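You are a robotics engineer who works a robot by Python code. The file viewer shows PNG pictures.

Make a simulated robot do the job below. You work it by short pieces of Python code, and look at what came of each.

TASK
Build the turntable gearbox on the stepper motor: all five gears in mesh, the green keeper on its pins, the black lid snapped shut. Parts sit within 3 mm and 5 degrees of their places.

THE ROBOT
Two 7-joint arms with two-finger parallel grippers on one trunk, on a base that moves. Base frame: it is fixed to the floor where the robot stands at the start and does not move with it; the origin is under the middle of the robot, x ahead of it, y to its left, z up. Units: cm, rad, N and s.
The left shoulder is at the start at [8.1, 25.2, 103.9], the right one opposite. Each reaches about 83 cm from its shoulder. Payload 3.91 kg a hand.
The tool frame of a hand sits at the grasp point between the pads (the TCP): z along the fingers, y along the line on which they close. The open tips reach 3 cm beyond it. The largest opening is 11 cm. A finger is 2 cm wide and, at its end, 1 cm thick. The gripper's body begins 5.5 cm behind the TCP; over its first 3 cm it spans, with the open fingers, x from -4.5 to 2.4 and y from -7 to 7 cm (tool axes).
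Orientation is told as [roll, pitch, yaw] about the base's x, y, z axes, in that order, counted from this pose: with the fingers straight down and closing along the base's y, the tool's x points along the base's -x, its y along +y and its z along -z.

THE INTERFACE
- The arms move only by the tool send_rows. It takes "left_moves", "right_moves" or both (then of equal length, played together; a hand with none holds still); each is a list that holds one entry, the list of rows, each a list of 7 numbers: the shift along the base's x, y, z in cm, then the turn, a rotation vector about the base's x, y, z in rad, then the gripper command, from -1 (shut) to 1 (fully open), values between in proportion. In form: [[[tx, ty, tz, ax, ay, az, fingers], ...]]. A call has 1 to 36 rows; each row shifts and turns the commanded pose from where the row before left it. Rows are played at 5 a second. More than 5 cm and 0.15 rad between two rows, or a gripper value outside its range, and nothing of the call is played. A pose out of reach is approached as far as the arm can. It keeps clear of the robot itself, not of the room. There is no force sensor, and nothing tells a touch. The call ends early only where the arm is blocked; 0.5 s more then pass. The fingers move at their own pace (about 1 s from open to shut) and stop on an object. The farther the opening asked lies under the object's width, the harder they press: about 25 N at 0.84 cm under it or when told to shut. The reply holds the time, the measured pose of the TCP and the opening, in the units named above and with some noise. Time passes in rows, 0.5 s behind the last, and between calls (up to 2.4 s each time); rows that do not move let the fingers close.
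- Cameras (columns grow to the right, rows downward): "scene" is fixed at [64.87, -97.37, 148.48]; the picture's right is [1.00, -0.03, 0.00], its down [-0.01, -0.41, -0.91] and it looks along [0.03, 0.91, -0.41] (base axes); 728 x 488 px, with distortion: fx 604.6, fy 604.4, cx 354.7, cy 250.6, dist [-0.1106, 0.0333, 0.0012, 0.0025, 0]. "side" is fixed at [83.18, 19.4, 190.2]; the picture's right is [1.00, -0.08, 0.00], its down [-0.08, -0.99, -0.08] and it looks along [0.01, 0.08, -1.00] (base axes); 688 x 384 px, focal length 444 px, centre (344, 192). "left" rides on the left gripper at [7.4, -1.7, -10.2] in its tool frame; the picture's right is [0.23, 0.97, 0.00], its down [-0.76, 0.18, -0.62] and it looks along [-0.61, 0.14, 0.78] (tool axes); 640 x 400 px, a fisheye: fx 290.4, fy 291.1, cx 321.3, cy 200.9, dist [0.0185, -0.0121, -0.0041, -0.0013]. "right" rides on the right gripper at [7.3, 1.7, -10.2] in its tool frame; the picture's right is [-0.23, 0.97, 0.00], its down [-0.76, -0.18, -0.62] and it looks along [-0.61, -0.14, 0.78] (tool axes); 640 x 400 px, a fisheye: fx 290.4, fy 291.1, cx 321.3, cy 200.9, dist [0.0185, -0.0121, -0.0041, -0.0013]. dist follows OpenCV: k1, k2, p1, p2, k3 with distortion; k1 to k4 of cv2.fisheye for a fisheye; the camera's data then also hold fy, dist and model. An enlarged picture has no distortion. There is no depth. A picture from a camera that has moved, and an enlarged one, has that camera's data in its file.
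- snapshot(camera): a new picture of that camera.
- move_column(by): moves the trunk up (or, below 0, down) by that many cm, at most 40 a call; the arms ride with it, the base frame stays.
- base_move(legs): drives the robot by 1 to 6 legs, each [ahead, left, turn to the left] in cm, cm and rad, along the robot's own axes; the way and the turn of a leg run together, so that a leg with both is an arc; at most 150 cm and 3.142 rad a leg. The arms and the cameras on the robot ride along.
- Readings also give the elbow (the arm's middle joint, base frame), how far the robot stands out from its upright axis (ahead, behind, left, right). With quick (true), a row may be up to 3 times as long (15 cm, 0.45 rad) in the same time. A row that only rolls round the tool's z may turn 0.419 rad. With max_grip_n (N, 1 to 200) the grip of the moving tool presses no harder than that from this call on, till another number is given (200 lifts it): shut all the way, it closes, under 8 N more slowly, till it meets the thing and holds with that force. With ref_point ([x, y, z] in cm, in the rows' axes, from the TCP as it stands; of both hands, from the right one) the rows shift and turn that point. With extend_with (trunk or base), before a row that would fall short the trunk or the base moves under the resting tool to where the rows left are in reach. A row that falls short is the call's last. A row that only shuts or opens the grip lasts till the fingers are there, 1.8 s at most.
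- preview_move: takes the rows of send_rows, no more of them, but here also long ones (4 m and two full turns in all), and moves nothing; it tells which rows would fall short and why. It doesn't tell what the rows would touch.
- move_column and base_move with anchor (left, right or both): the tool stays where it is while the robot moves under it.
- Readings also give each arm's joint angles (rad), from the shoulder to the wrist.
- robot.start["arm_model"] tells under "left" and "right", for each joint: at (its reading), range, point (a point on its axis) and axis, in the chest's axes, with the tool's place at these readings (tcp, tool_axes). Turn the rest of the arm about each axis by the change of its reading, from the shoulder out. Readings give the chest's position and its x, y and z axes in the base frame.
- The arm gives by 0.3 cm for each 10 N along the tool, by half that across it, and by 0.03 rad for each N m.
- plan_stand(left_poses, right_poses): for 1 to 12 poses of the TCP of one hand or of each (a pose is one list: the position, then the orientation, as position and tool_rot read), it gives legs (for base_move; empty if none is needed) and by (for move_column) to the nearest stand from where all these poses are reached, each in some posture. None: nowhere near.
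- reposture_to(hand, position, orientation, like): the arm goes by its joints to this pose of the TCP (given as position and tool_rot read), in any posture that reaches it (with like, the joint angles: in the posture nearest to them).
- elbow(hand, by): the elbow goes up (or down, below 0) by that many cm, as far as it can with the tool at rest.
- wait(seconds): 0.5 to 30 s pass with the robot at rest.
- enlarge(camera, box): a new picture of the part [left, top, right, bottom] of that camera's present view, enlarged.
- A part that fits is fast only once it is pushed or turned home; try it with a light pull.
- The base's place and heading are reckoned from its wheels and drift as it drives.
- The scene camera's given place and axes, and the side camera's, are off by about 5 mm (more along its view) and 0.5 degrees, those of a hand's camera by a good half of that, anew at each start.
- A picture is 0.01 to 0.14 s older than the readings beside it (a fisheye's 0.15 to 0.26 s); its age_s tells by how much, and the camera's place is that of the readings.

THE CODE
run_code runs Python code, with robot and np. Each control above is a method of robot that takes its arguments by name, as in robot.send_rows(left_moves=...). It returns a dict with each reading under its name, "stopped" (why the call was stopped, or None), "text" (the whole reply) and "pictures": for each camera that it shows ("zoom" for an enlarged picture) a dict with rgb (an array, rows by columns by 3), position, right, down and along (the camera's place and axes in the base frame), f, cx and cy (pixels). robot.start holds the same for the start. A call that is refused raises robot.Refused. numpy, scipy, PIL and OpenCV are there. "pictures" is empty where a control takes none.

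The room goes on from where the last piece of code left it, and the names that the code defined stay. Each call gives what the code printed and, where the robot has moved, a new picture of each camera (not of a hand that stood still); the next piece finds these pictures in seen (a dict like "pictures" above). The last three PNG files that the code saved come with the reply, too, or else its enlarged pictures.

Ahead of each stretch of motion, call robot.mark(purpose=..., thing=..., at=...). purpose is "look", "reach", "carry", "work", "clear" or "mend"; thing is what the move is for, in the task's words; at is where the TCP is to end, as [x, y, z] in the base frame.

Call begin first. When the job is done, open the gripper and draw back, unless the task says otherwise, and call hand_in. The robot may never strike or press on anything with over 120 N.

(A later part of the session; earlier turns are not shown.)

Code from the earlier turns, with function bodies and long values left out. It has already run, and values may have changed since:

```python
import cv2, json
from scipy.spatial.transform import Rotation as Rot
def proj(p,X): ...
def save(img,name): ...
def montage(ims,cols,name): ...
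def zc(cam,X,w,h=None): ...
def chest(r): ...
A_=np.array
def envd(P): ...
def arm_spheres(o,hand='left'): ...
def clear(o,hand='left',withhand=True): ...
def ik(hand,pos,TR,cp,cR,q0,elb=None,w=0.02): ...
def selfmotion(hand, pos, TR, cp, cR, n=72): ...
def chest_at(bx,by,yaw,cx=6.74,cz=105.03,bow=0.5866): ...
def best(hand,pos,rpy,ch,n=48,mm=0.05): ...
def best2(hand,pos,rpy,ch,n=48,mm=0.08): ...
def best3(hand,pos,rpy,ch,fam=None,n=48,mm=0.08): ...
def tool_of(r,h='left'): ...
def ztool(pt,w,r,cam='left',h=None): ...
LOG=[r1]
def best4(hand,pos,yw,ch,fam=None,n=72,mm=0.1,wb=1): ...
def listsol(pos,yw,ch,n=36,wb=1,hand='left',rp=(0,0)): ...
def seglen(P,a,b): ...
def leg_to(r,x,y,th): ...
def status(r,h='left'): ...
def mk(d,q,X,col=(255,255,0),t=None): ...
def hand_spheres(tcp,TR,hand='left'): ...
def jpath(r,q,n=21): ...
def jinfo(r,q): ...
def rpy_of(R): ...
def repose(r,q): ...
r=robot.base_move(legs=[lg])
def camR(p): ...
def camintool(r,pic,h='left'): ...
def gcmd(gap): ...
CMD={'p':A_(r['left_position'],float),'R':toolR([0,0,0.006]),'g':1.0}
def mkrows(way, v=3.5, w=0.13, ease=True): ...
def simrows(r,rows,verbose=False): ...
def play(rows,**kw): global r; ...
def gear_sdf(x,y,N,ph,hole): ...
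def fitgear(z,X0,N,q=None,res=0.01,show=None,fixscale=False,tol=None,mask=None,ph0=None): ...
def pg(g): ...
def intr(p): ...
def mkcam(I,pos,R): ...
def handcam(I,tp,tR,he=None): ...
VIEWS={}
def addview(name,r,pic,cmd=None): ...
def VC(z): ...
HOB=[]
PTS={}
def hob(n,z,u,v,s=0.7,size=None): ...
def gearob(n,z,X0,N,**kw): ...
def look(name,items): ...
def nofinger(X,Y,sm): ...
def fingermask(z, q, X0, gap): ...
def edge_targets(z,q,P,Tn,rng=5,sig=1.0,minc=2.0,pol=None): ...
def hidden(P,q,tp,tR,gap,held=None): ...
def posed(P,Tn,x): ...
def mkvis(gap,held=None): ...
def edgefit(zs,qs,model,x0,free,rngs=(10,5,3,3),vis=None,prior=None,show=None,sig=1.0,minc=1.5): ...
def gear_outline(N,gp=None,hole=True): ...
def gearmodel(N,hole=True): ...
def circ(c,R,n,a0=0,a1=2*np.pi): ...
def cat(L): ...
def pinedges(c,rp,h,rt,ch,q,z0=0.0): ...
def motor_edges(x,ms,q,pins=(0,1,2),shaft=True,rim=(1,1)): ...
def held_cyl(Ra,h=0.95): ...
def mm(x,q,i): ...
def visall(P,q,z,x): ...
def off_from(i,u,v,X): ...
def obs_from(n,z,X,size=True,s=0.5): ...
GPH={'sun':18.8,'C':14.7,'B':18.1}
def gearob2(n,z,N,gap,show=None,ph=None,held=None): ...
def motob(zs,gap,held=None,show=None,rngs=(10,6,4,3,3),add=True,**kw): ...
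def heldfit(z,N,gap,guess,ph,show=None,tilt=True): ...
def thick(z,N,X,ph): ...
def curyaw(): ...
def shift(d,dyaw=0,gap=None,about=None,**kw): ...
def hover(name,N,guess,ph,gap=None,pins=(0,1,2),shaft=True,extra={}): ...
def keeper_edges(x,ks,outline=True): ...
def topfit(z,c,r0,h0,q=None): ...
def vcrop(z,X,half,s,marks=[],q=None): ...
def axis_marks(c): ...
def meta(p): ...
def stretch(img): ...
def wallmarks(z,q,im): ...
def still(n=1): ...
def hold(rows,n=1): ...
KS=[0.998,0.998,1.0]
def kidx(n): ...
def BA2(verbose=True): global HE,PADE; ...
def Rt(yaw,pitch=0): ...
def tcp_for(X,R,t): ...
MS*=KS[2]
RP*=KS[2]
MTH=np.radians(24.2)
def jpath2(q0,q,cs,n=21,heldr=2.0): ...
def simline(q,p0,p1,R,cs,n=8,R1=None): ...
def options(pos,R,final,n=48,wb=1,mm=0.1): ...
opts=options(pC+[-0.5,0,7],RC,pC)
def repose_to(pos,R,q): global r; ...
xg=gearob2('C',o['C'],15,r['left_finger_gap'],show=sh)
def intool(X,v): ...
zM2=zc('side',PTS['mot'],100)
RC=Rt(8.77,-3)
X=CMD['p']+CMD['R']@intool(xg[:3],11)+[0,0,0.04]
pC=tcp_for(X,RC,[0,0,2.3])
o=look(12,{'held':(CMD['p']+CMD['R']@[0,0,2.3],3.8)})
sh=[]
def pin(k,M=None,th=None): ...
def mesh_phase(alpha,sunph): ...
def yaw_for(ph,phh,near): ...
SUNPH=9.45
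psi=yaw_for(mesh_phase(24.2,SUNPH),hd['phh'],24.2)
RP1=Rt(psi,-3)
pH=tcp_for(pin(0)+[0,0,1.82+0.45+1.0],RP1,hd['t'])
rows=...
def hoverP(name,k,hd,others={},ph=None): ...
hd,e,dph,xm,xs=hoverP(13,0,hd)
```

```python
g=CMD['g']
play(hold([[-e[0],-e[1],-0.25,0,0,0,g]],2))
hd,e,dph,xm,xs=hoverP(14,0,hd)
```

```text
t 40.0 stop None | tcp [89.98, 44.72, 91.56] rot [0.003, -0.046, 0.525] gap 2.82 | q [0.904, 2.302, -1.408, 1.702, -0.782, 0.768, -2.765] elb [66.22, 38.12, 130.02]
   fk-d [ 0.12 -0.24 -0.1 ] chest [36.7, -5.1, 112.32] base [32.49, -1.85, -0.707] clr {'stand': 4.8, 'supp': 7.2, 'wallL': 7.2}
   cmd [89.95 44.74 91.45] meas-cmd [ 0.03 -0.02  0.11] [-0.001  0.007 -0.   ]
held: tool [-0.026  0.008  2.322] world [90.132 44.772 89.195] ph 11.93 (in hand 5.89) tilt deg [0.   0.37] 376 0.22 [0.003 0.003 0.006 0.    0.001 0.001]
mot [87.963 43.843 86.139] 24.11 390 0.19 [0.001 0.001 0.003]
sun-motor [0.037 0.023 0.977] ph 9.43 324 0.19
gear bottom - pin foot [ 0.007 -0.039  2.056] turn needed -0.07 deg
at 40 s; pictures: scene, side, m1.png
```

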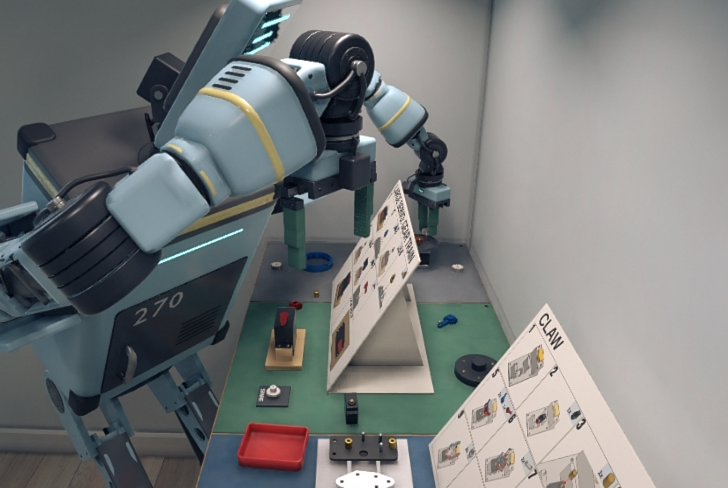

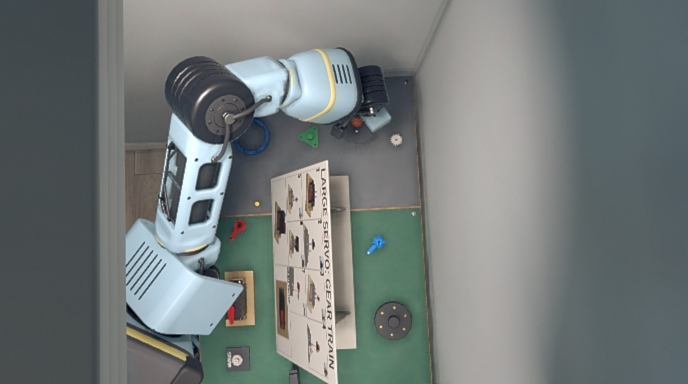

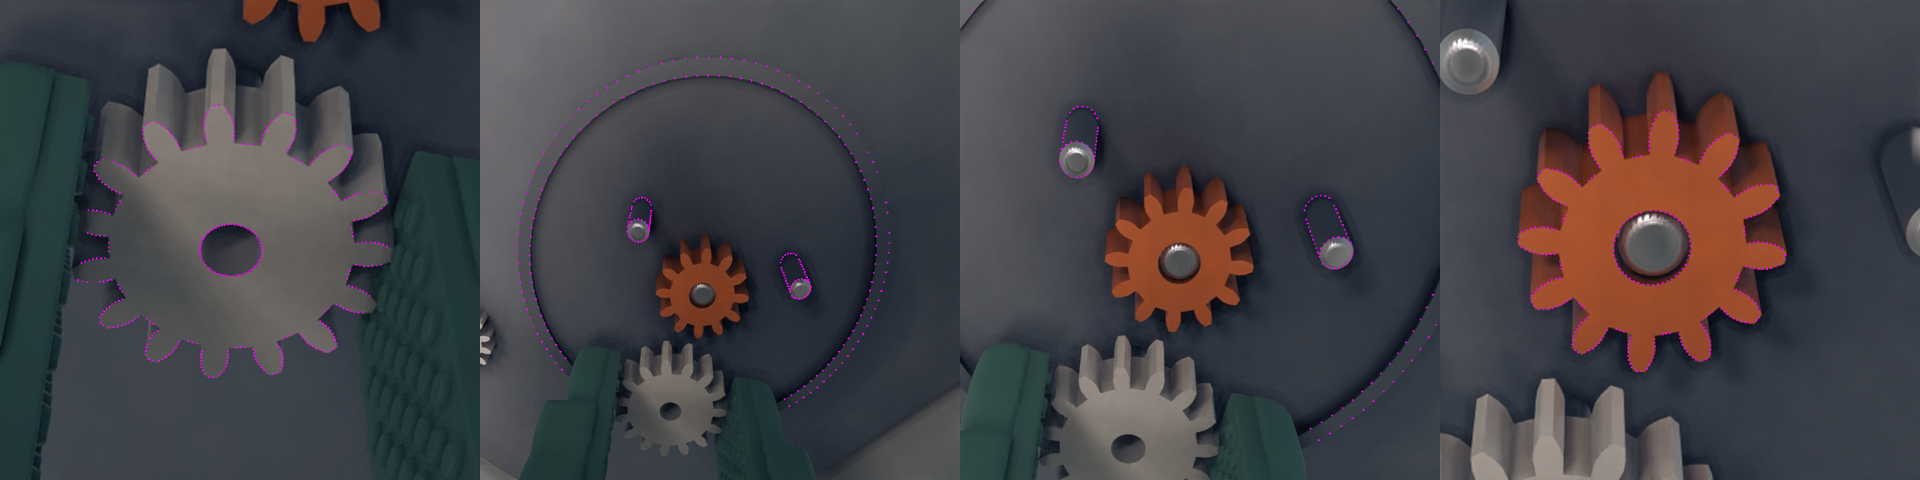

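```python
play(hold([[0.0,0.04,-0.2,0,0,0,g],[0,0,-0.35,0,0,0,g],[0,0,-0.35,0,0,0,g]],2))
hd,e,dph,xm,xs=hoverP(15,0,hd)
```

```text
t 41.2 stop None | tcp [89.95, 44.75, 90.6] rot [-0.003, -0.057, 0.525] gap 2.82 | q [0.909, 2.288, -1.428, 1.705, -0.787, 0.74, -2.763] elb [66.45, 38.42, 129.73]
   fk-d [-0.02 -0.15 -0.07] chest [36.68, -5.11, 112.32] base [32.49, -1.85, -0.707] clr {'stand': 5.1, 'supp': 6.8, 'wallL': 7.1}
   cmd [89.95 44.78 90.55] meas-cmd [ 0.   -0.03  0.05] [-0.    -0.005 -0.   ]
held: tool [-0.029  0.007  2.304] world [90.091 44.871 88.33 ] ph 11.98 (in hand 5.89) tilt deg [-0.73  1.13] 381 0.21 [0.003 0.003 0.006 0.    0.001 0.001]
mot [87.895 43.897 86.275] 24.16 390 0.26 [0.001 0.001 0.004]
sun-motor [0.029 0.019 0.99 ] ph 9.53 307 0.22
gear bottom - pin foot [0.035 0.005 1.056] turn needed -0.11 deg
at 41 s; pictures: scene, left, side, m1.png
```

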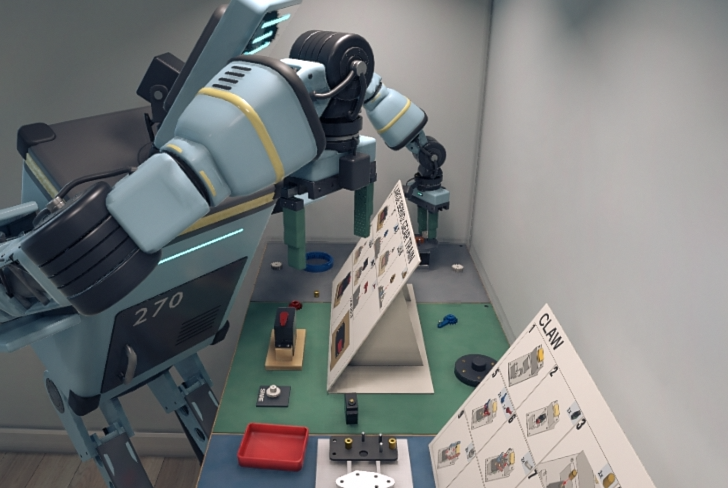

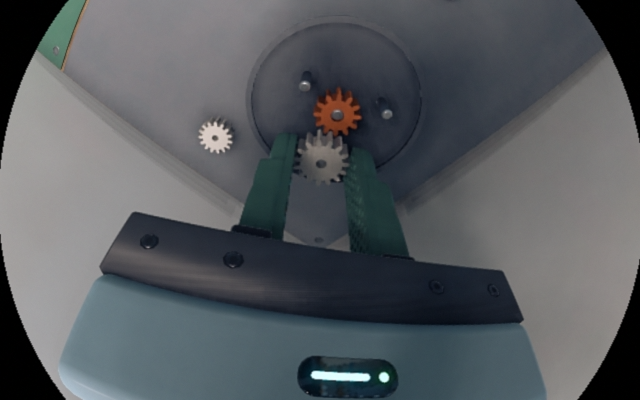

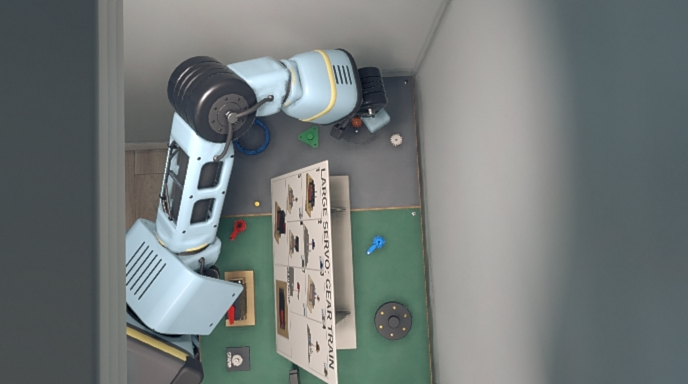

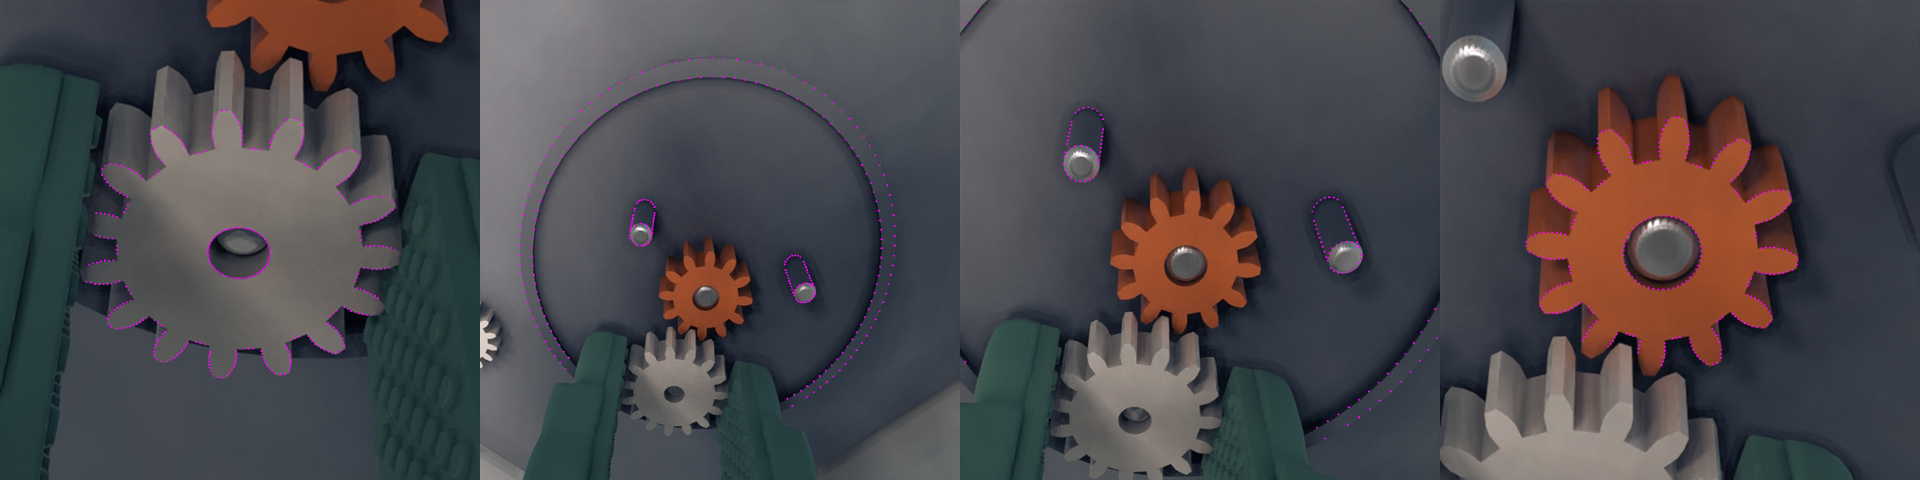

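```python
play(hold([[-0.04,-0.02,-0.2,0,0,0,g],[0,0,-0.3,0,0,0,g],[0,0,-0.35,0,0,0,g],[0,0,-0.28,0,0,0,g]],2))
hd,e,dph,xm,xs=hoverP(16,0,hd)
```

```text
t 42.4 stop None | tcp [89.91, 44.73, 89.43] rot [-0.003, -0.057, 0.525] gap 2.82 | q [0.906, 2.267, -1.44, 1.705, -0.796, 0.714, -2.756] elb [66.97, 38.81, 128.99]
   fk-d [ 0.02 -0.17 -0.02] chest [36.69, -5.1, 112.32] base [32.48, -1.85, -0.707] clr {'stand': 5.3, 'supp': 6.5, 'wallL': 7.2}
   cmd [89.91 44.76 89.42] meas-cmd [ 0.   -0.03  0.01] [-0.    -0.005 -0.   ]
held: tool [-0.021  0.007  2.295] world [90.054 44.823 87.136] ph 12.01 (in hand 5.91) tilt deg [-0.39  0.52] 370 0.21 [0.003 0.003 0.006 0.    0.001 0.001]
mot [87.896 43.876 86.105] 24.14 466 0.2 [0.001 0.001 0.002]
sun-motor [0.037 0.021 0.985] ph 9.44 291 0.17
gear bottom - pin foot [-0.003 -0.022  0.031] turn needed -0.10 deg
at 42 s; pictures: scene, left, side, m1.png
```

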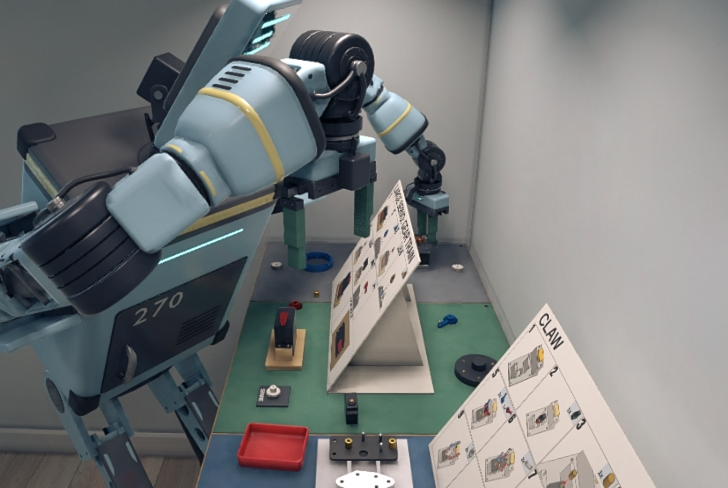

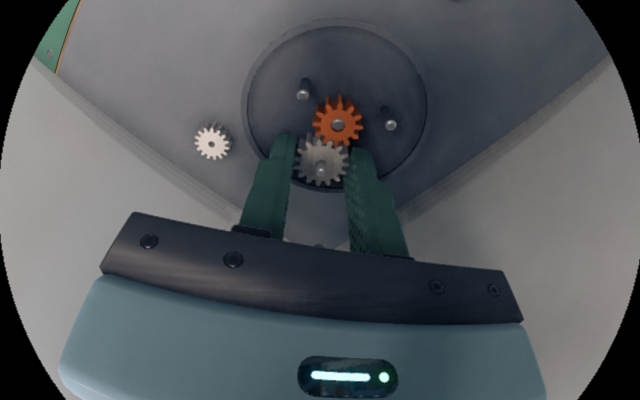

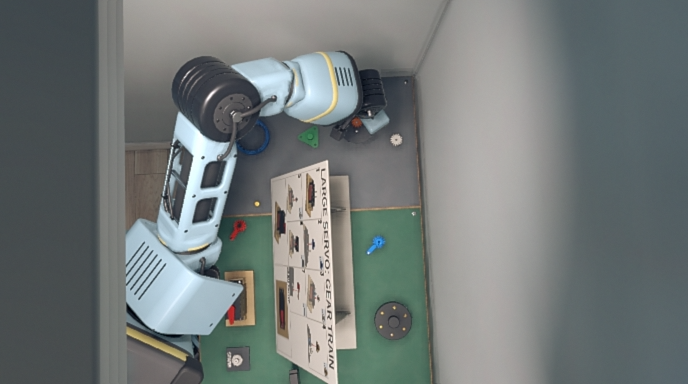

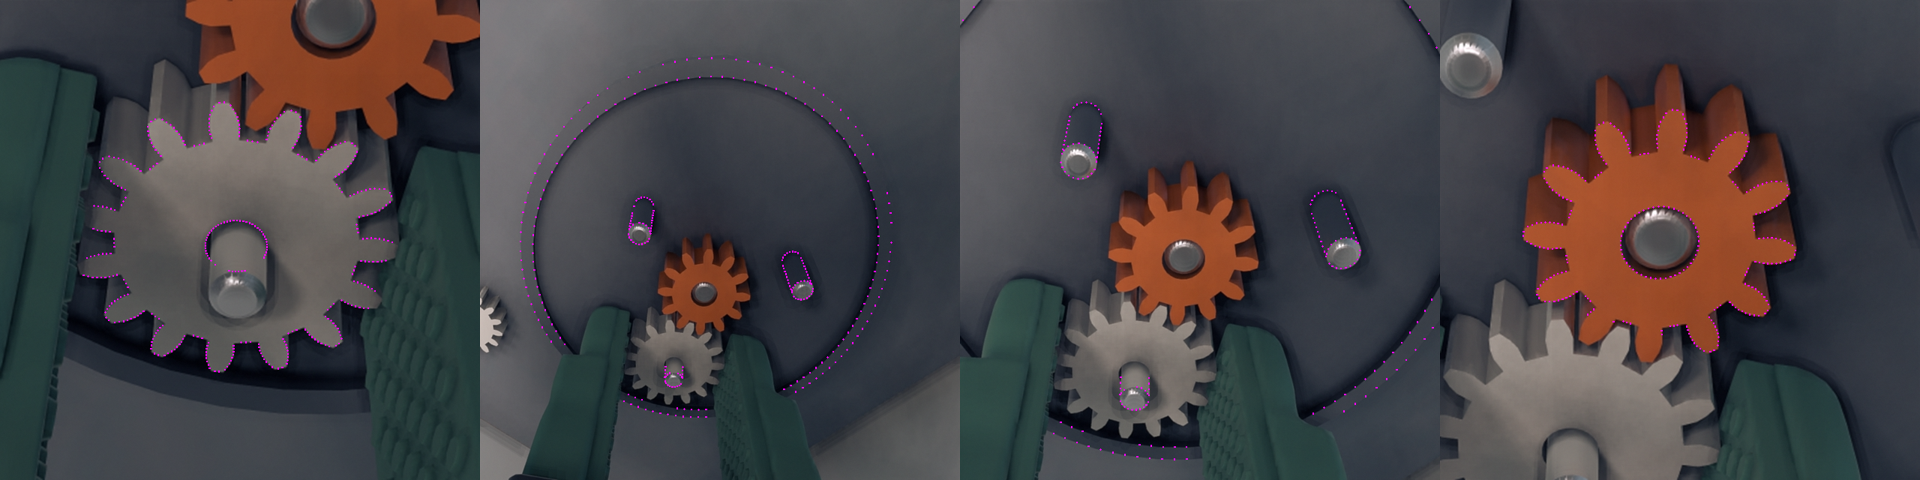

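```python
PL={0:12.0}
RB=Rt(24.2,-2);pB=tcp_for(PTS['B'],RB,[0,0,2.3]);print(pB)
p0=CMD['p'].copy();go=gcmd(3.6)
def release_rows(gap,up=3.0):
    go=gcmd(gap);return [[0,0,0,0,0,0,go],[0,0,0.7,0,0,0,go],[0,0,up-0.7,0,0,0,go]]
def chain(first,way,**kw):
    keep=dict(CMD)
    for row in first: CMD['p']=CMD['p']+A_(row[:3]);CMD['R']=Rot.from_rotvec(row[3:6]).as_matrix()@CMD['R'];CMD['g']=row[6]
    rows=mkrows(way,**kw);CMD.update(keep);return rows
rel=release_rows(3.6,3.0)
rows=chain(rel,[(p0+[3.5,-2,4],Rt(28,-2.5),None),(pB+[0,0,6.5],RB,4.6),(pB+[0,0,2.4],RB,4.6)],v=2.8);q_=simrows(r,rel+rows,True)
print(simline(q_,pB+[0,0,2.4],pB,RB,chest(r)))
```

```text
[97.565 40.3   83.199]
    [89.9 44.8 89.4] [ 0.91  2.27 -1.44  1.7  -0.79  0.72 -2.76] [ 67.  38. 129.] {'stand': 5.5}
    [89.9 44.8 90.1] [ 0.91  2.28 -1.43  1.7  -0.79  0.73 -2.76] [ 66.  38. 129.] {'stand': 5.3}
    [89.9 44.8 92.4] [ 0.92  2.32 -1.41  1.7  -0.78  0.79 -2.77] [ 66.  38. 130.] {'stand': 4.7}
    [90.9 44.2 92.7] [ 0.9   2.31 -1.37  1.68 -0.78  0.81 -2.77] [ 66.  38. 130.] {'stand': 4.6}
    [93.  43.  93.3] [ 0.87  2.28 -1.3   1.64 -0.78  0.85 -2.75] [ 67.  38. 130.] {'stand': 4.9}
    [94.8 41.9 92.2] [ 0.83  2.22 -1.24  1.6  -0.8   0.86 -2.74] [ 69.  37. 129.] {'stand': 6.0, 'wallB': 5.6}
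    [96.5 40.9 90.7] [ 0.79  2.16 -1.19  1.55 -0.82  0.86 -2.73] [ 71.  37. 127.] {'wallB': 3.8}
    [97.6 40.3 88.7] [ 0.76  2.1  -1.16  1.52 -0.84  0.85 -2.72] [ 72.  37. 126.] {'wallB': 2.7}
    [97.6 40.3 86.7] [ 0.75  2.06 -1.17  1.51 -0.86  0.81 -2.71] [ 73.  38. 125.] {'stand': 5.1, 'wallB': 2.7}
    [97.6 40.3 85.6] [ 0.74  2.04 -1.18  1.5  -0.86  0.8  -2.71] [ 73.  38. 124.] {'stand': 4.6, 'wallB': 2.7}
sim end q [ 0.74  2.04 -1.18  1.5  -0.86  0.8  -2.71] elb [ 73.   37.7 123.9] worst {'stand': 4.6, 'supp': 6.6, 'wallL': 7.0, 'wallB': 2.7} jmargin 0.23 rows 10
(array([ 0.728,  1.994, -1.193,  1.482, -0.879,  0.757, -2.703]), {'stand': 3.6, 'wallB': 2.7}, np.float64(0.29))
at 42 s; pictures: none, as the robot has not moved
```

```python
robot.mark(purpose='clear',thing='white planet gear',at=[float(a) for a in p0+[0,0,3]])
play(rel)
robot.mark(purpose='reach',thing='second white planet gear',at=[float(a) for a in pB])
play(hold(rows,1))
o=look(17,{'B':(PTS['B'],4.5)});sh=[]
xg=gearob2('B',o['B'],15,r['left_finger_gap'],show=sh);print('in tool',intool(xg[:3],17));montage(sh,1,'m1.png')
```

```text
t 43.7 stop None | tcp [89.93, 44.66, 92.33] rot [-0.003, -0.054, 0.523] gap 3.61 | q [0.916, 2.323, -1.407, 1.709, -0.78, 0.78, -2.768] elb [65.64, 38.32, 130.33]
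   fk-d [-0.03 -0.08 -0.  ] chest [36.68, -5.11, 112.32] base [32.48, -1.86, -0.707] clr {'stand': 4.6, 'supp': 7.4, 'wallL': 7.1}
   cmd [89.91 44.76 92.42] meas-cmd [ 0.02 -0.1  -0.09] [-0.002 -0.003 -0.002]
t 45.6 stop None | tcp [97.67, 40.31, 85.65] rot [0.002, -0.035, 0.426] gap 4.62 | q [0.752, 2.037, -1.178, 1.497, -0.878, 0.805, -2.697] elb [73.02, 38.14, 123.61]
   fk-d [ 0.04 -0.07 -0.05] chest [36.69, -5.1, 112.32] base [32.49, -1.85, -0.707] clr {'stand': 4.5, 'wallB': 2.5}
   cmd [97.56 40.3  85.6 ] meas-cmd [0.11 0.01 0.05] [0.002 0.001 0.004]
B 17 [97.704 40.386 80.69 ] 16.43 174 0.73 [0.01  0.009 0.024]
in tool [0.155 0.047 4.987]
at 46 s; pictures: scene, left, side, m1.png
```

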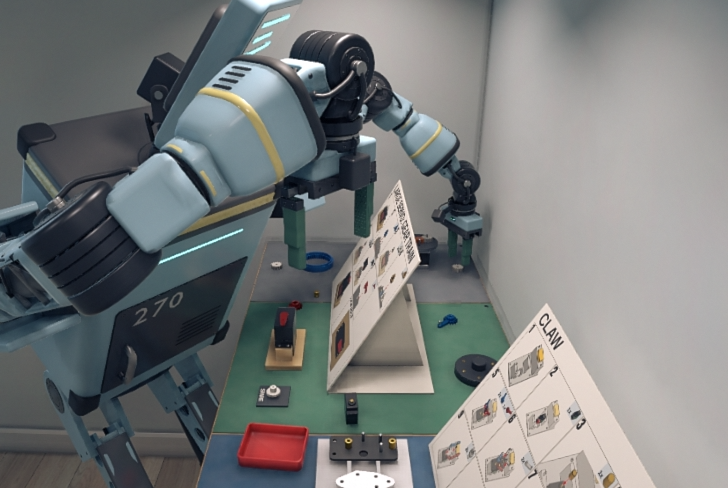

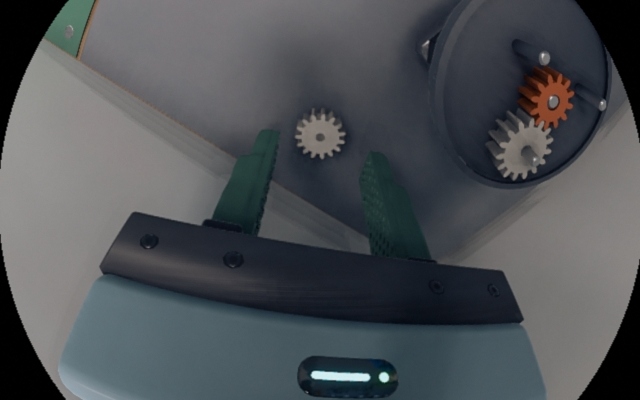

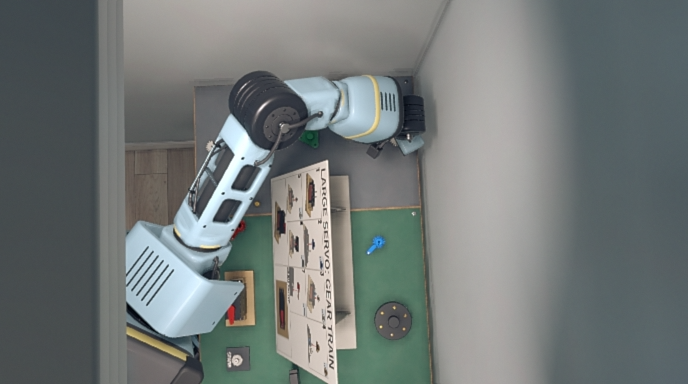

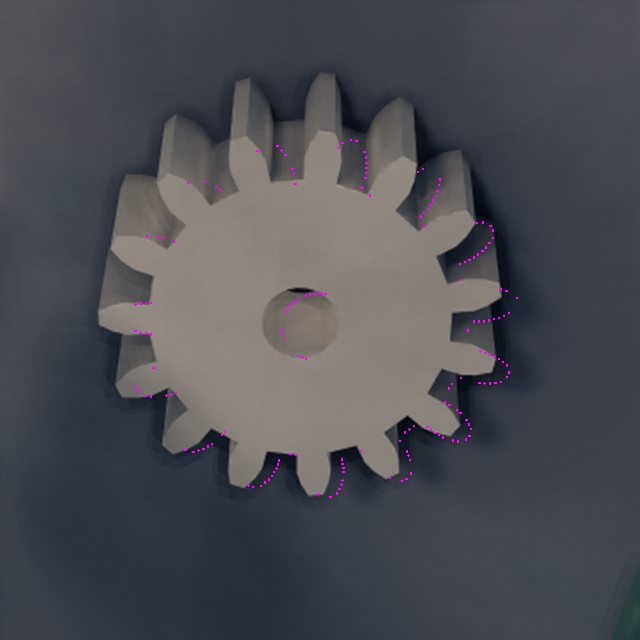

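```python
HOB.pop()
def coarse(z,q,model,x0,span=0.45,step=0.03,phs=(0,),vis=None):
    gm=sum(cv2.Sobel(cv2.GaussianBlur(z['rgb'][...,k].astype(np.float32),(0,0),2.0),cv2.CV_32F,1,0)**2 for k in range(3))
    im=cv2.GaussianBlur(z['rgb'].astype(np.float32),(0,0),2.0);gx=cv2.Sobel(im,cv2.CV_32F,1,0);gy=cv2.Sobel(im,cv2.CV_32F,0,1)
    H,W=gm.shape;best=(-1,None);a=np.arange(-span,span+1e-6,step)
    for ph in phs:
        x=A_(x0,float).copy();x[3]+=np.radians(ph);P,Tn=model(x,q,0)
        if vis: ok=vis(P,q,z,x);P,Tn=P[ok],Tn[ok]
        uv=proj(q,P);t=proj(q,P+0.01*Tn)-uv;t/=np.linalg.norm(t,axis=1)[:,None];Jx=(proj(q,P+[.1,0,0])-uv)*10;Jy=(proj(q,P+[0,.1,0])-uv)*10
        for dx in a:
            U=np.rint(uv[None]+dx*Jx[None]+a[:,None,None]*Jy[None]).astype(int);u=np.clip(U[...,0],0,W-1);v=np.clip(U[...,1],0,H-1)
            s=np.sqrt(np.linalg.norm(-gx[v,u]*t[None,:,1,None]+gy[v,u]*t[None,:,0,None],axis=2)).mean(1);k=s.argmax()
            if s[k]>best[0]: xx=x.copy();xx[0]+=dx;xx[1]+=a[k];best=(s[k],xx)
    return best[1]
def gearob2(n,z,N,gap,show=None,ph=None,held=None,phs=(0,),add=True):
    x0=np.r_[PTS[n],np.radians(GPH[n] if ph is None else ph),0,0];vs=mkvis(gap,held)
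    x0=coarse(z,VC(z),gearmodel(N),x0,phs=phs,vis=vs)
    xx,inf=edgefit([z],[VC(z)],gearmodel(N),x0,[0,1,2,3],vis=vs,show=show,rngs=(7,4,3,3))
    print(n,z['view'],xx[:3],'%.2f'%np.degrees(xx[3]),inf['n'],inf['med'],inf['sg'][:3])
    if add: obs_from(n,z,xx[:3])
    q=VC(z);xx[:3]=q['position']+(xx[:3]-q['position'])*KS[int(N==12)]
    return xx
sh=[];xg=gearob2('B',o['B'],15,r['left_finger_gap'],show=sh);print('in tool',intool(xg[:3],17));montage(sh,1,'m1.png')
```

```text
B 17 [97.667 40.177 80.909] 18.20 405 0.19 [0.002 0.002 0.005]
in tool [ 0.289 -0.132  4.719]
at 46 s; pictures: m1.png
```

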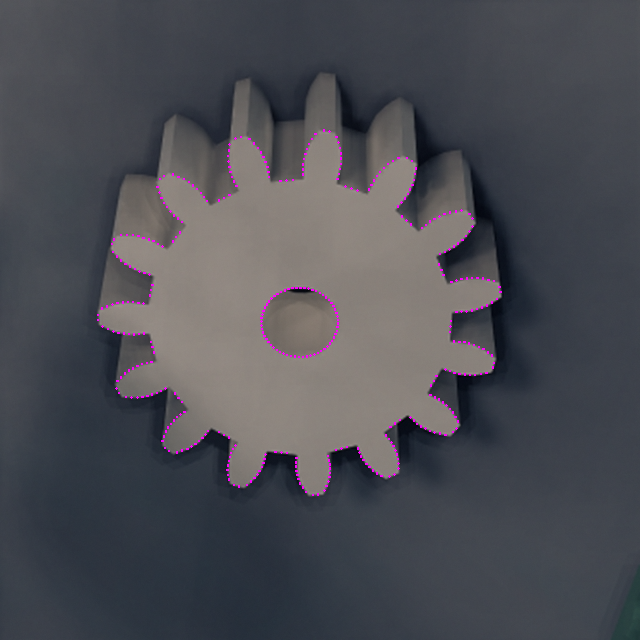

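```python
X=CMD['p']+CMD['R']@intool(xg[:3],17)
pB=tcp_for(X,RB,[0,0,2.3]);print(X,pB)
rows=mkrows([(pB,RB,4.0)],v=1.5,w=0.1);simrows(r,rows)
play(hold(rows+[[0,0,0,0,0,0,-1]],1),max_grip_n=15)
def heldfit(z,N,gap,guess,ph,show=None,tilt=True,phs=(0,)):
    tp,tR=VIEWS[z['view']]['p'],VIEWS[z['view']]['R'];q=VC(z)
    x0=np.r_[tp+tR@A_(guess[:3]),np.radians(ph),0,0];x0=coarse(z,q,gearmodel(N),x0,span=0.3,phs=phs,vis=mkvis(gap))
    xx,inf=edgefit([z],[q],gearmodel(N),x0,[0,1,2,3],vis=mkvis(gap),show=None,rngs=(8,5))
    xx,inf=edgefit([z],[q],gearmodel(N),xx,[0,1,2,3]+([4,5] if tilt else []),vis=mkvis(gap),show=show,rngs=(4,3,3))
    X=q['position']+(xx[:3]-q['position'])*KS[int(N==12)]
    t=tR.T@(X-tp);yw=np.degrees(rpy_of(tR)[2])
    print('held: tool',t,'world',X,'ph %.2f (in hand %.2f)'%(np.degrees(xx[3])%(360/N),(np.degrees(xx[3])-yw)%(360/N)),'tilt deg',np.degrees(xx[4:6]).round(2),inf['n'],inf['med'])
    return dict(t=t,X=X,ph=np.degrees(xx[3]),phh=(np.degrees(xx[3])-yw)%(360/N),tilt=xx[4:6])
o=look(18,{'held':(CMD['p']+CMD['R']@[0,0,2.3],4.2)});sh=[]
hd=heldfit(o['held'],15,r['left_finger_gap'],[0,0,2.3],18.2,sh);montage(sh,1,'m1.png')
psi=yaw_for(mesh_phase(264.2,SUNPH),hd['phh'],84.2);RP3=Rt(psi,-2);pH=tcp_for(pin(2)+[0.1,-0.05,1.82+0.45+1.0],RP3,hd['t']);print(psi,pH)
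rows=mkrows([(pB+[-0.4,0.2,6],RB,None),([95.8,41.2,92.6],Rt(38,-2),None),(pH+[1.0,0,1.5],Rt(psi-5,-2),None),(pH,RP3,None)],v=3.0,w=0.14);q_=simrows(r,rows,True)
```

```text
[97.506 40.128 80.873] [97.432 40.095 83.171]
sim end q [ 0.74  1.99 -1.2   1.49 -0.89  0.76 -2.69] elb [ 73.6  37.9 122.5] worst {'stand': 3.5, 'wallB': 2.7} jmargin 0.30 rows 4
t 48.1 stop None | tcp [97.71, 40.11, 83.21] rot [0.001, -0.035, 0.426] gap 2.78 | q [0.735, 1.991, -1.189, 1.491, -0.899, 0.761, -2.681] elb [73.84, 37.84, 122.14]
   fk-d [-0.19 -0.16 -0.12] chest [36.69, -5.1, 112.32] base [32.49, -1.85, -0.707] clr {'stand': 3.5, 'supp': 8.6, 'wallB': 2.7, 'table': 8.5}
   cmd [97.43 40.1  83.17] meas-cmd [0.28 0.01 0.04] [0.001 0.    0.004]
held: tool [-0.019 -0.014  2.219] world [97.677 40.181 80.963] ph 18.18 (in hand 17.82) tilt deg [0.15 0.07] 372 0.2
90.17516065635246 [87.726 41.528 91.596]
    [97.3 40.1 84.5] [ 0.75  2.02 -1.19  1.51 -0.88  0.77 -2.69] [ 73.  38. 123.] {'stand': 4.0, 'wallB': 2.9}
    [97.2 40.2 87.3] [ 0.77  2.08 -1.19  1.53 -0.86  0.82 -2.71] [ 72.  38. 125.] {'stand': 5.3, 'wallB': 3.1}
    [96.8 40.5 89.8] [ 0.78  2.14 -1.18  1.55 -0.83  0.85 -2.68] [ 71.  37. 127.] {'wallB': 3.5}
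    [96.1 41.  91.7] [ 0.77  2.19 -1.19  1.57 -0.79  0.87 -2.58] [ 70.  37. 128.] {'wallB': 3.6}
    [95.2 41.2 92.6] [ 0.76  2.24 -1.2   1.6  -0.75  0.86 -2.48] [ 70.  36. 129.] {'wallB': 4.1}
    [94.  41.3 92.7] [ 0.74  2.27 -1.23  1.64 -0.72  0.82 -2.37] [ 69.  36. 130.] {'wallB': 4.7}
    [92.9 41.3 92.8] [ 0.72  2.3  -1.25  1.68 -0.68  0.79 -2.26] [ 69.  35. 131.] {'wallB': 5.5}
    [91.7 41.4 92.9] [ 0.7   2.33 -1.27  1.72 -0.64  0.76 -2.16] [ 69.  35. 132.] {}
    [90.6 41.4 93. ] [ 0.68  2.36 -1.29  1.76 -0.6   0.73 -2.06] [ 69.  34. 133.] {}
    [89.4 41.5 93. ] [ 0.66  2.39 -1.32  1.79 -0.56  0.7  -1.96] [ 68.  34. 134.] {}
    [88.4 41.5 92.6] [ 0.64  2.4  -1.34  1.82 -0.53  0.66 -1.89] [ 68.  33. 134.] {}
    [87.7 41.5 91.6] [ 0.63  2.4  -1.36  1.84 -0.52  0.62 -1.85] [ 69.  33. 134.] {'stand': 5.7}
sim end q [ 0.63  2.4  -1.36  1.84 -0.52  0.62 -1.85] elb [ 68.8  33.1 133.7] worst {'stand': 3.7, 'supp': 7.8, 'wallB': 2.9} jmargin 0.16 rows 12
at 48 s; pictures: scene, left, side, m1.png
```

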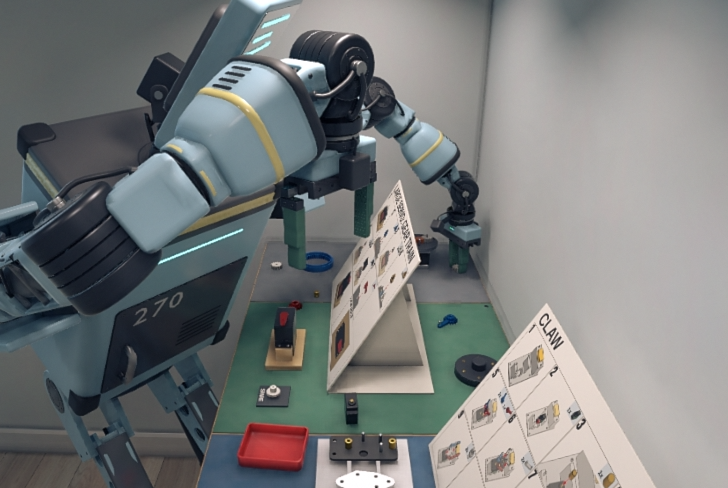

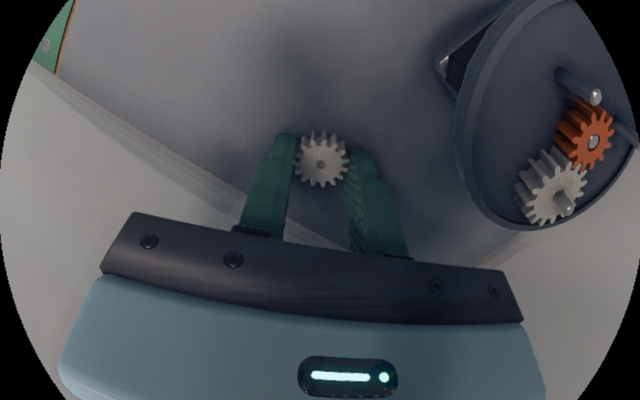

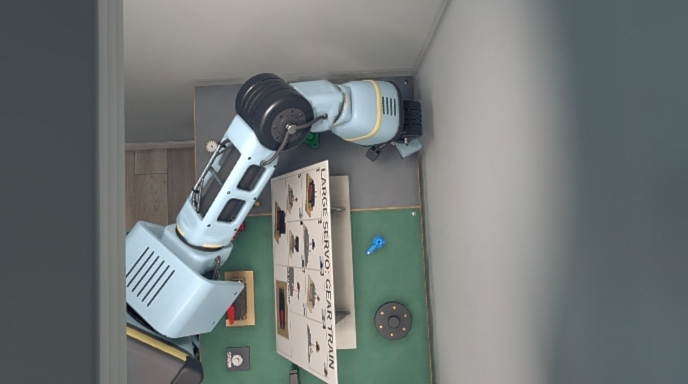

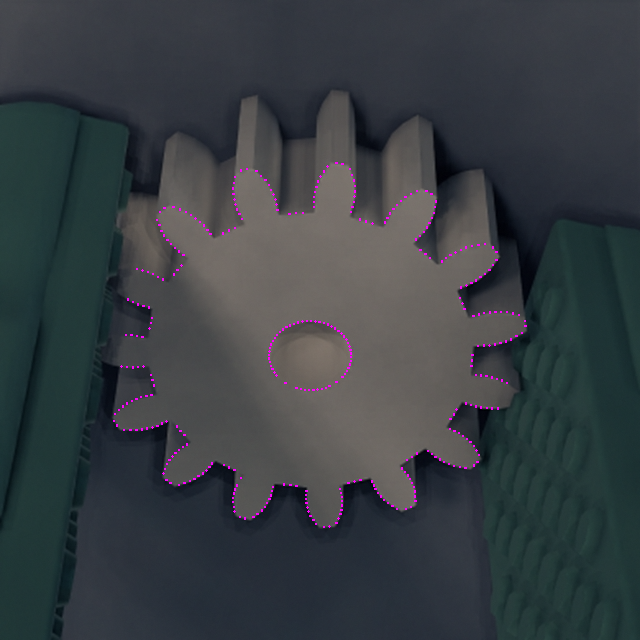

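```python
robot.mark(purpose='carry',thing='second white planet gear',at=[float(a) for a in pH-[0,0,2.27]])
play(hold(rows,2))
def hoverP(name,k,hd,others=()):
    gap=r['left_finger_gap'];guess=hd['t']
    items={'mot':(PTS['mot'],11.5),'pins':(PTS['mot']+[0,0,1],7),'held':(CMD['p']+CMD['R']@guess,4.2),'sunM':(PTS['sunM'],4)}
    for j in others: items['pl%d'%j]=(pin(j)+[0,0,1],4.2)
    o=look(name,items);sh=[]
    h=heldfit(o['held'],15,gap,guess,curyaw()+hd['phh'],sh)
    HC=list(h['t'])+[1.47,1.0];vs=mkvis(gap,HC)
    solids=[(PTS['mot'][:2],1.22)]+[(pin(j)[:2],1.48) for j in others]
    def vis(P,q,z,x):
        ok=vs(P,q,z,x);off=x[:3]-PTS['mot']
        for c,R_ in solids:
            for zz in np.arange(0.02,1.01,0.1):
                t=(x[2]+zz-q['position'][2])/(P[:,2]-q['position'][2]);Q=q['position'][:2]+(P[:,:2]-q['position'][:2])*t[:,None]
                ok&=~((t<1.003)&(np.linalg.norm(Q-c-off[:2],axis=1)<R_+0.03))
        return ok
    zs=[o['mot'],o['pins']];mdl=lambda x,q,i:motor_edges(x,MS,q,shaft=False)
    x0=coarse(zs[0],VC(zs[0]),mdl,np.r_[PTS['mot'],MTH],span=0.36,step=0.04,vis=vis)
    xm,inf=edgefit(zs,[VC(z) for z in zs],mdl,x0,[0,1,2,3],vis=vis,show=sh,rngs=(8,6,4,3,3),minc=1.0)
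    print('mot',xm[:3],'%.2f'%np.degrees(xm[3]),inf['n'],inf['med'],inf['sg'][:3])
    def seated(z,N,c,ph):
        q=VC(z);x0=np.r_[q['position']+(c-q['position'])/KS[int(N==12)],np.radians(ph),0,0];z0=x0[2]
        if vs(gearmodel(N)(x0,q,0)[0],q,z,x0).sum()<40: print('   hidden');return np.r_[c,np.radians(ph),0,0]
        x0=coarse(z,q,gearmodel(N),x0,span=0.06,phs=(-4,-2,0,2,4),vis=vs)
        xs,inf=edgefit([z],[q],gearmodel(N),x0,[0,1,2,3],vis=vs,show=sh,rngs=(6,4,3,3),prior=lambda x:A_([(x[2]-z0)*20]))
        xs[:3]=q['position']+(xs[:3]-q['position'])*KS[int(N==12)];print('   gear',N,'off its place',xs[:3]-c,'ph %.2f'%np.degrees(xs[3]),inf['n'],inf['med']);return xs
    xs=seated(o['sunM'],12,xm[:3]+[0,0,1],SUNPH)
    for j in others: seated(o['pl%d'%j],15,pin(j,xm[:3],xm[3])+[0,0,1],PL[j])
    al=np.degrees(xm[3])+120*k;want=mesh_phase(al,np.degrees(xs[3]));dph=(want-h['ph']+12)%24-12
    e=h['X']-[0,0,1]-pin(k,xm[:3],xm[3]);print('gear bottom - pin foot',e,'turn needed %.2f deg'%dph)
    montage([s.resize((480,480)) for s in sh],3,'m1.png')
    return h,e,dph,xm,xs
hd,e,dph,xm,xs=hoverP(19,2,hd,[0])
```

```text
t 51.1 stop None | tcp [87.69, 41.5, 91.88] rot [0.002, -0.035, 1.572] gap 2.78 | q [0.623, 2.398, -1.353, 1.845, -0.517, 0.63, -1.843] elb [68.66, 33.42, 134.15]
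   fk-d [ 0.06  0.03 -0.17] chest [36.68, -4.94, 112.33] base [32.48, -1.85, -0.707] clr {'stand': 5.8, 'supp': 7.8}
   cmd [87.73 41.53 91.6 ] meas-cmd [-0.04 -0.03  0.28] [ 0.     0.002 -0.002]
held: tool [-0.011 -0.014  2.207] world [87.646 41.693 89.671] ph 11.92 (in hand 17.84) tilt deg [0.03 0.28] 376 0.21
mot [87.832 43.956 86.232] 24.15 280 0.18 [0.001 0.002 0.003]
   hidden
   hidden
gear bottom - pin foot [0.055 0.093 2.439] turn needed -0.01 deg
at 51 s; pictures: scene, left, side, m1.png
```

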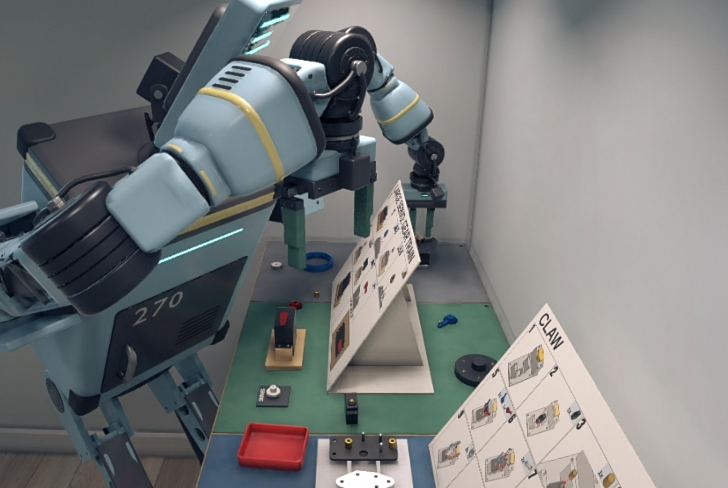

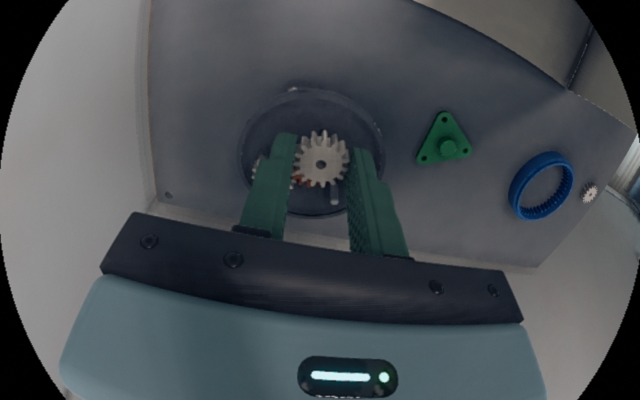

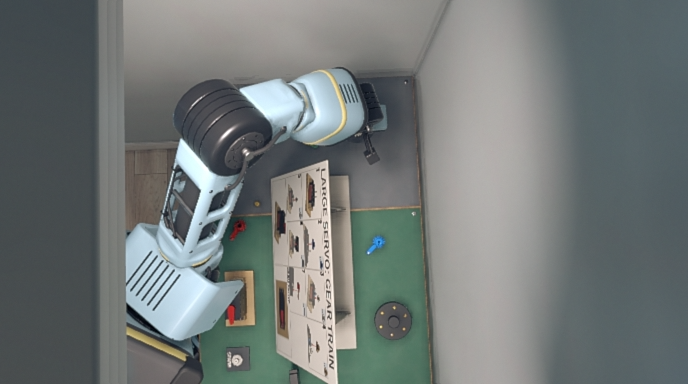

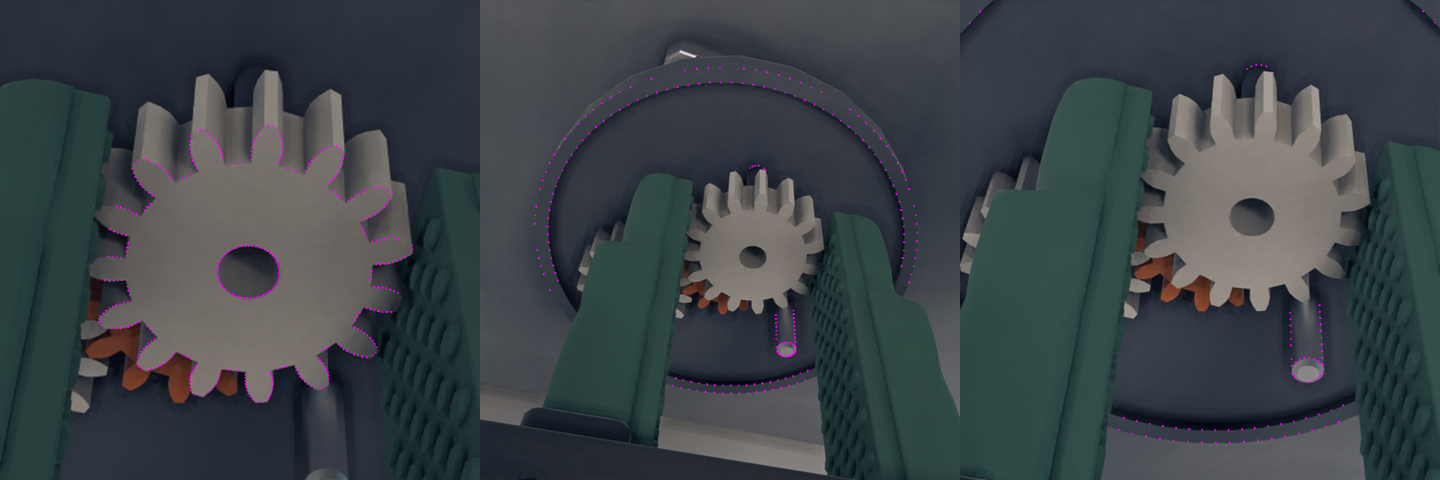

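```python
g=CMD['g']
play(hold([[-e[0],-e[1],-0.45,0,0,0,g]],2))
hd,e,dph,xm,xs=hoverP(20,2,hd,[0])
```

```text
t 51.8 stop None | tcp [87.78, 41.46, 91.23] rot [0.002, -0.035, 1.57] gap 2.78 | q [0.618, 2.388, -1.353, 1.848, -0.522, 0.616, -1.838] elb [69.43, 33.08, 133.38]
   fk-d [-0.04 -0.03 -0.04] chest [36.69, -4.94, 112.33] base [32.49, -1.85, -0.707] clr {'stand': 5.5, 'supp': 7.7}
   cmd [87.67 41.43 91.15] meas-cmd [0.11 0.03 0.08] [ 0.     0.002 -0.004]
held: tool [-0.018 -0.015  2.221] world [87.733 41.618 89.008] ph 11.83 (in hand 17.83) tilt deg [0.   0.24] 376 0.21
mot [87.919 43.964 86.113] 24.19 275 0.17 [0.001 0.002 0.003]
   gear 12 off its place [0.026 0.015 0.005] ph 9.47 88 0.16
   hidden
gear bottom - pin foot [0.053 0.01  1.895] turn needed 0.13 deg
at 52 s; pictures: scene, left, side, m1.png
```

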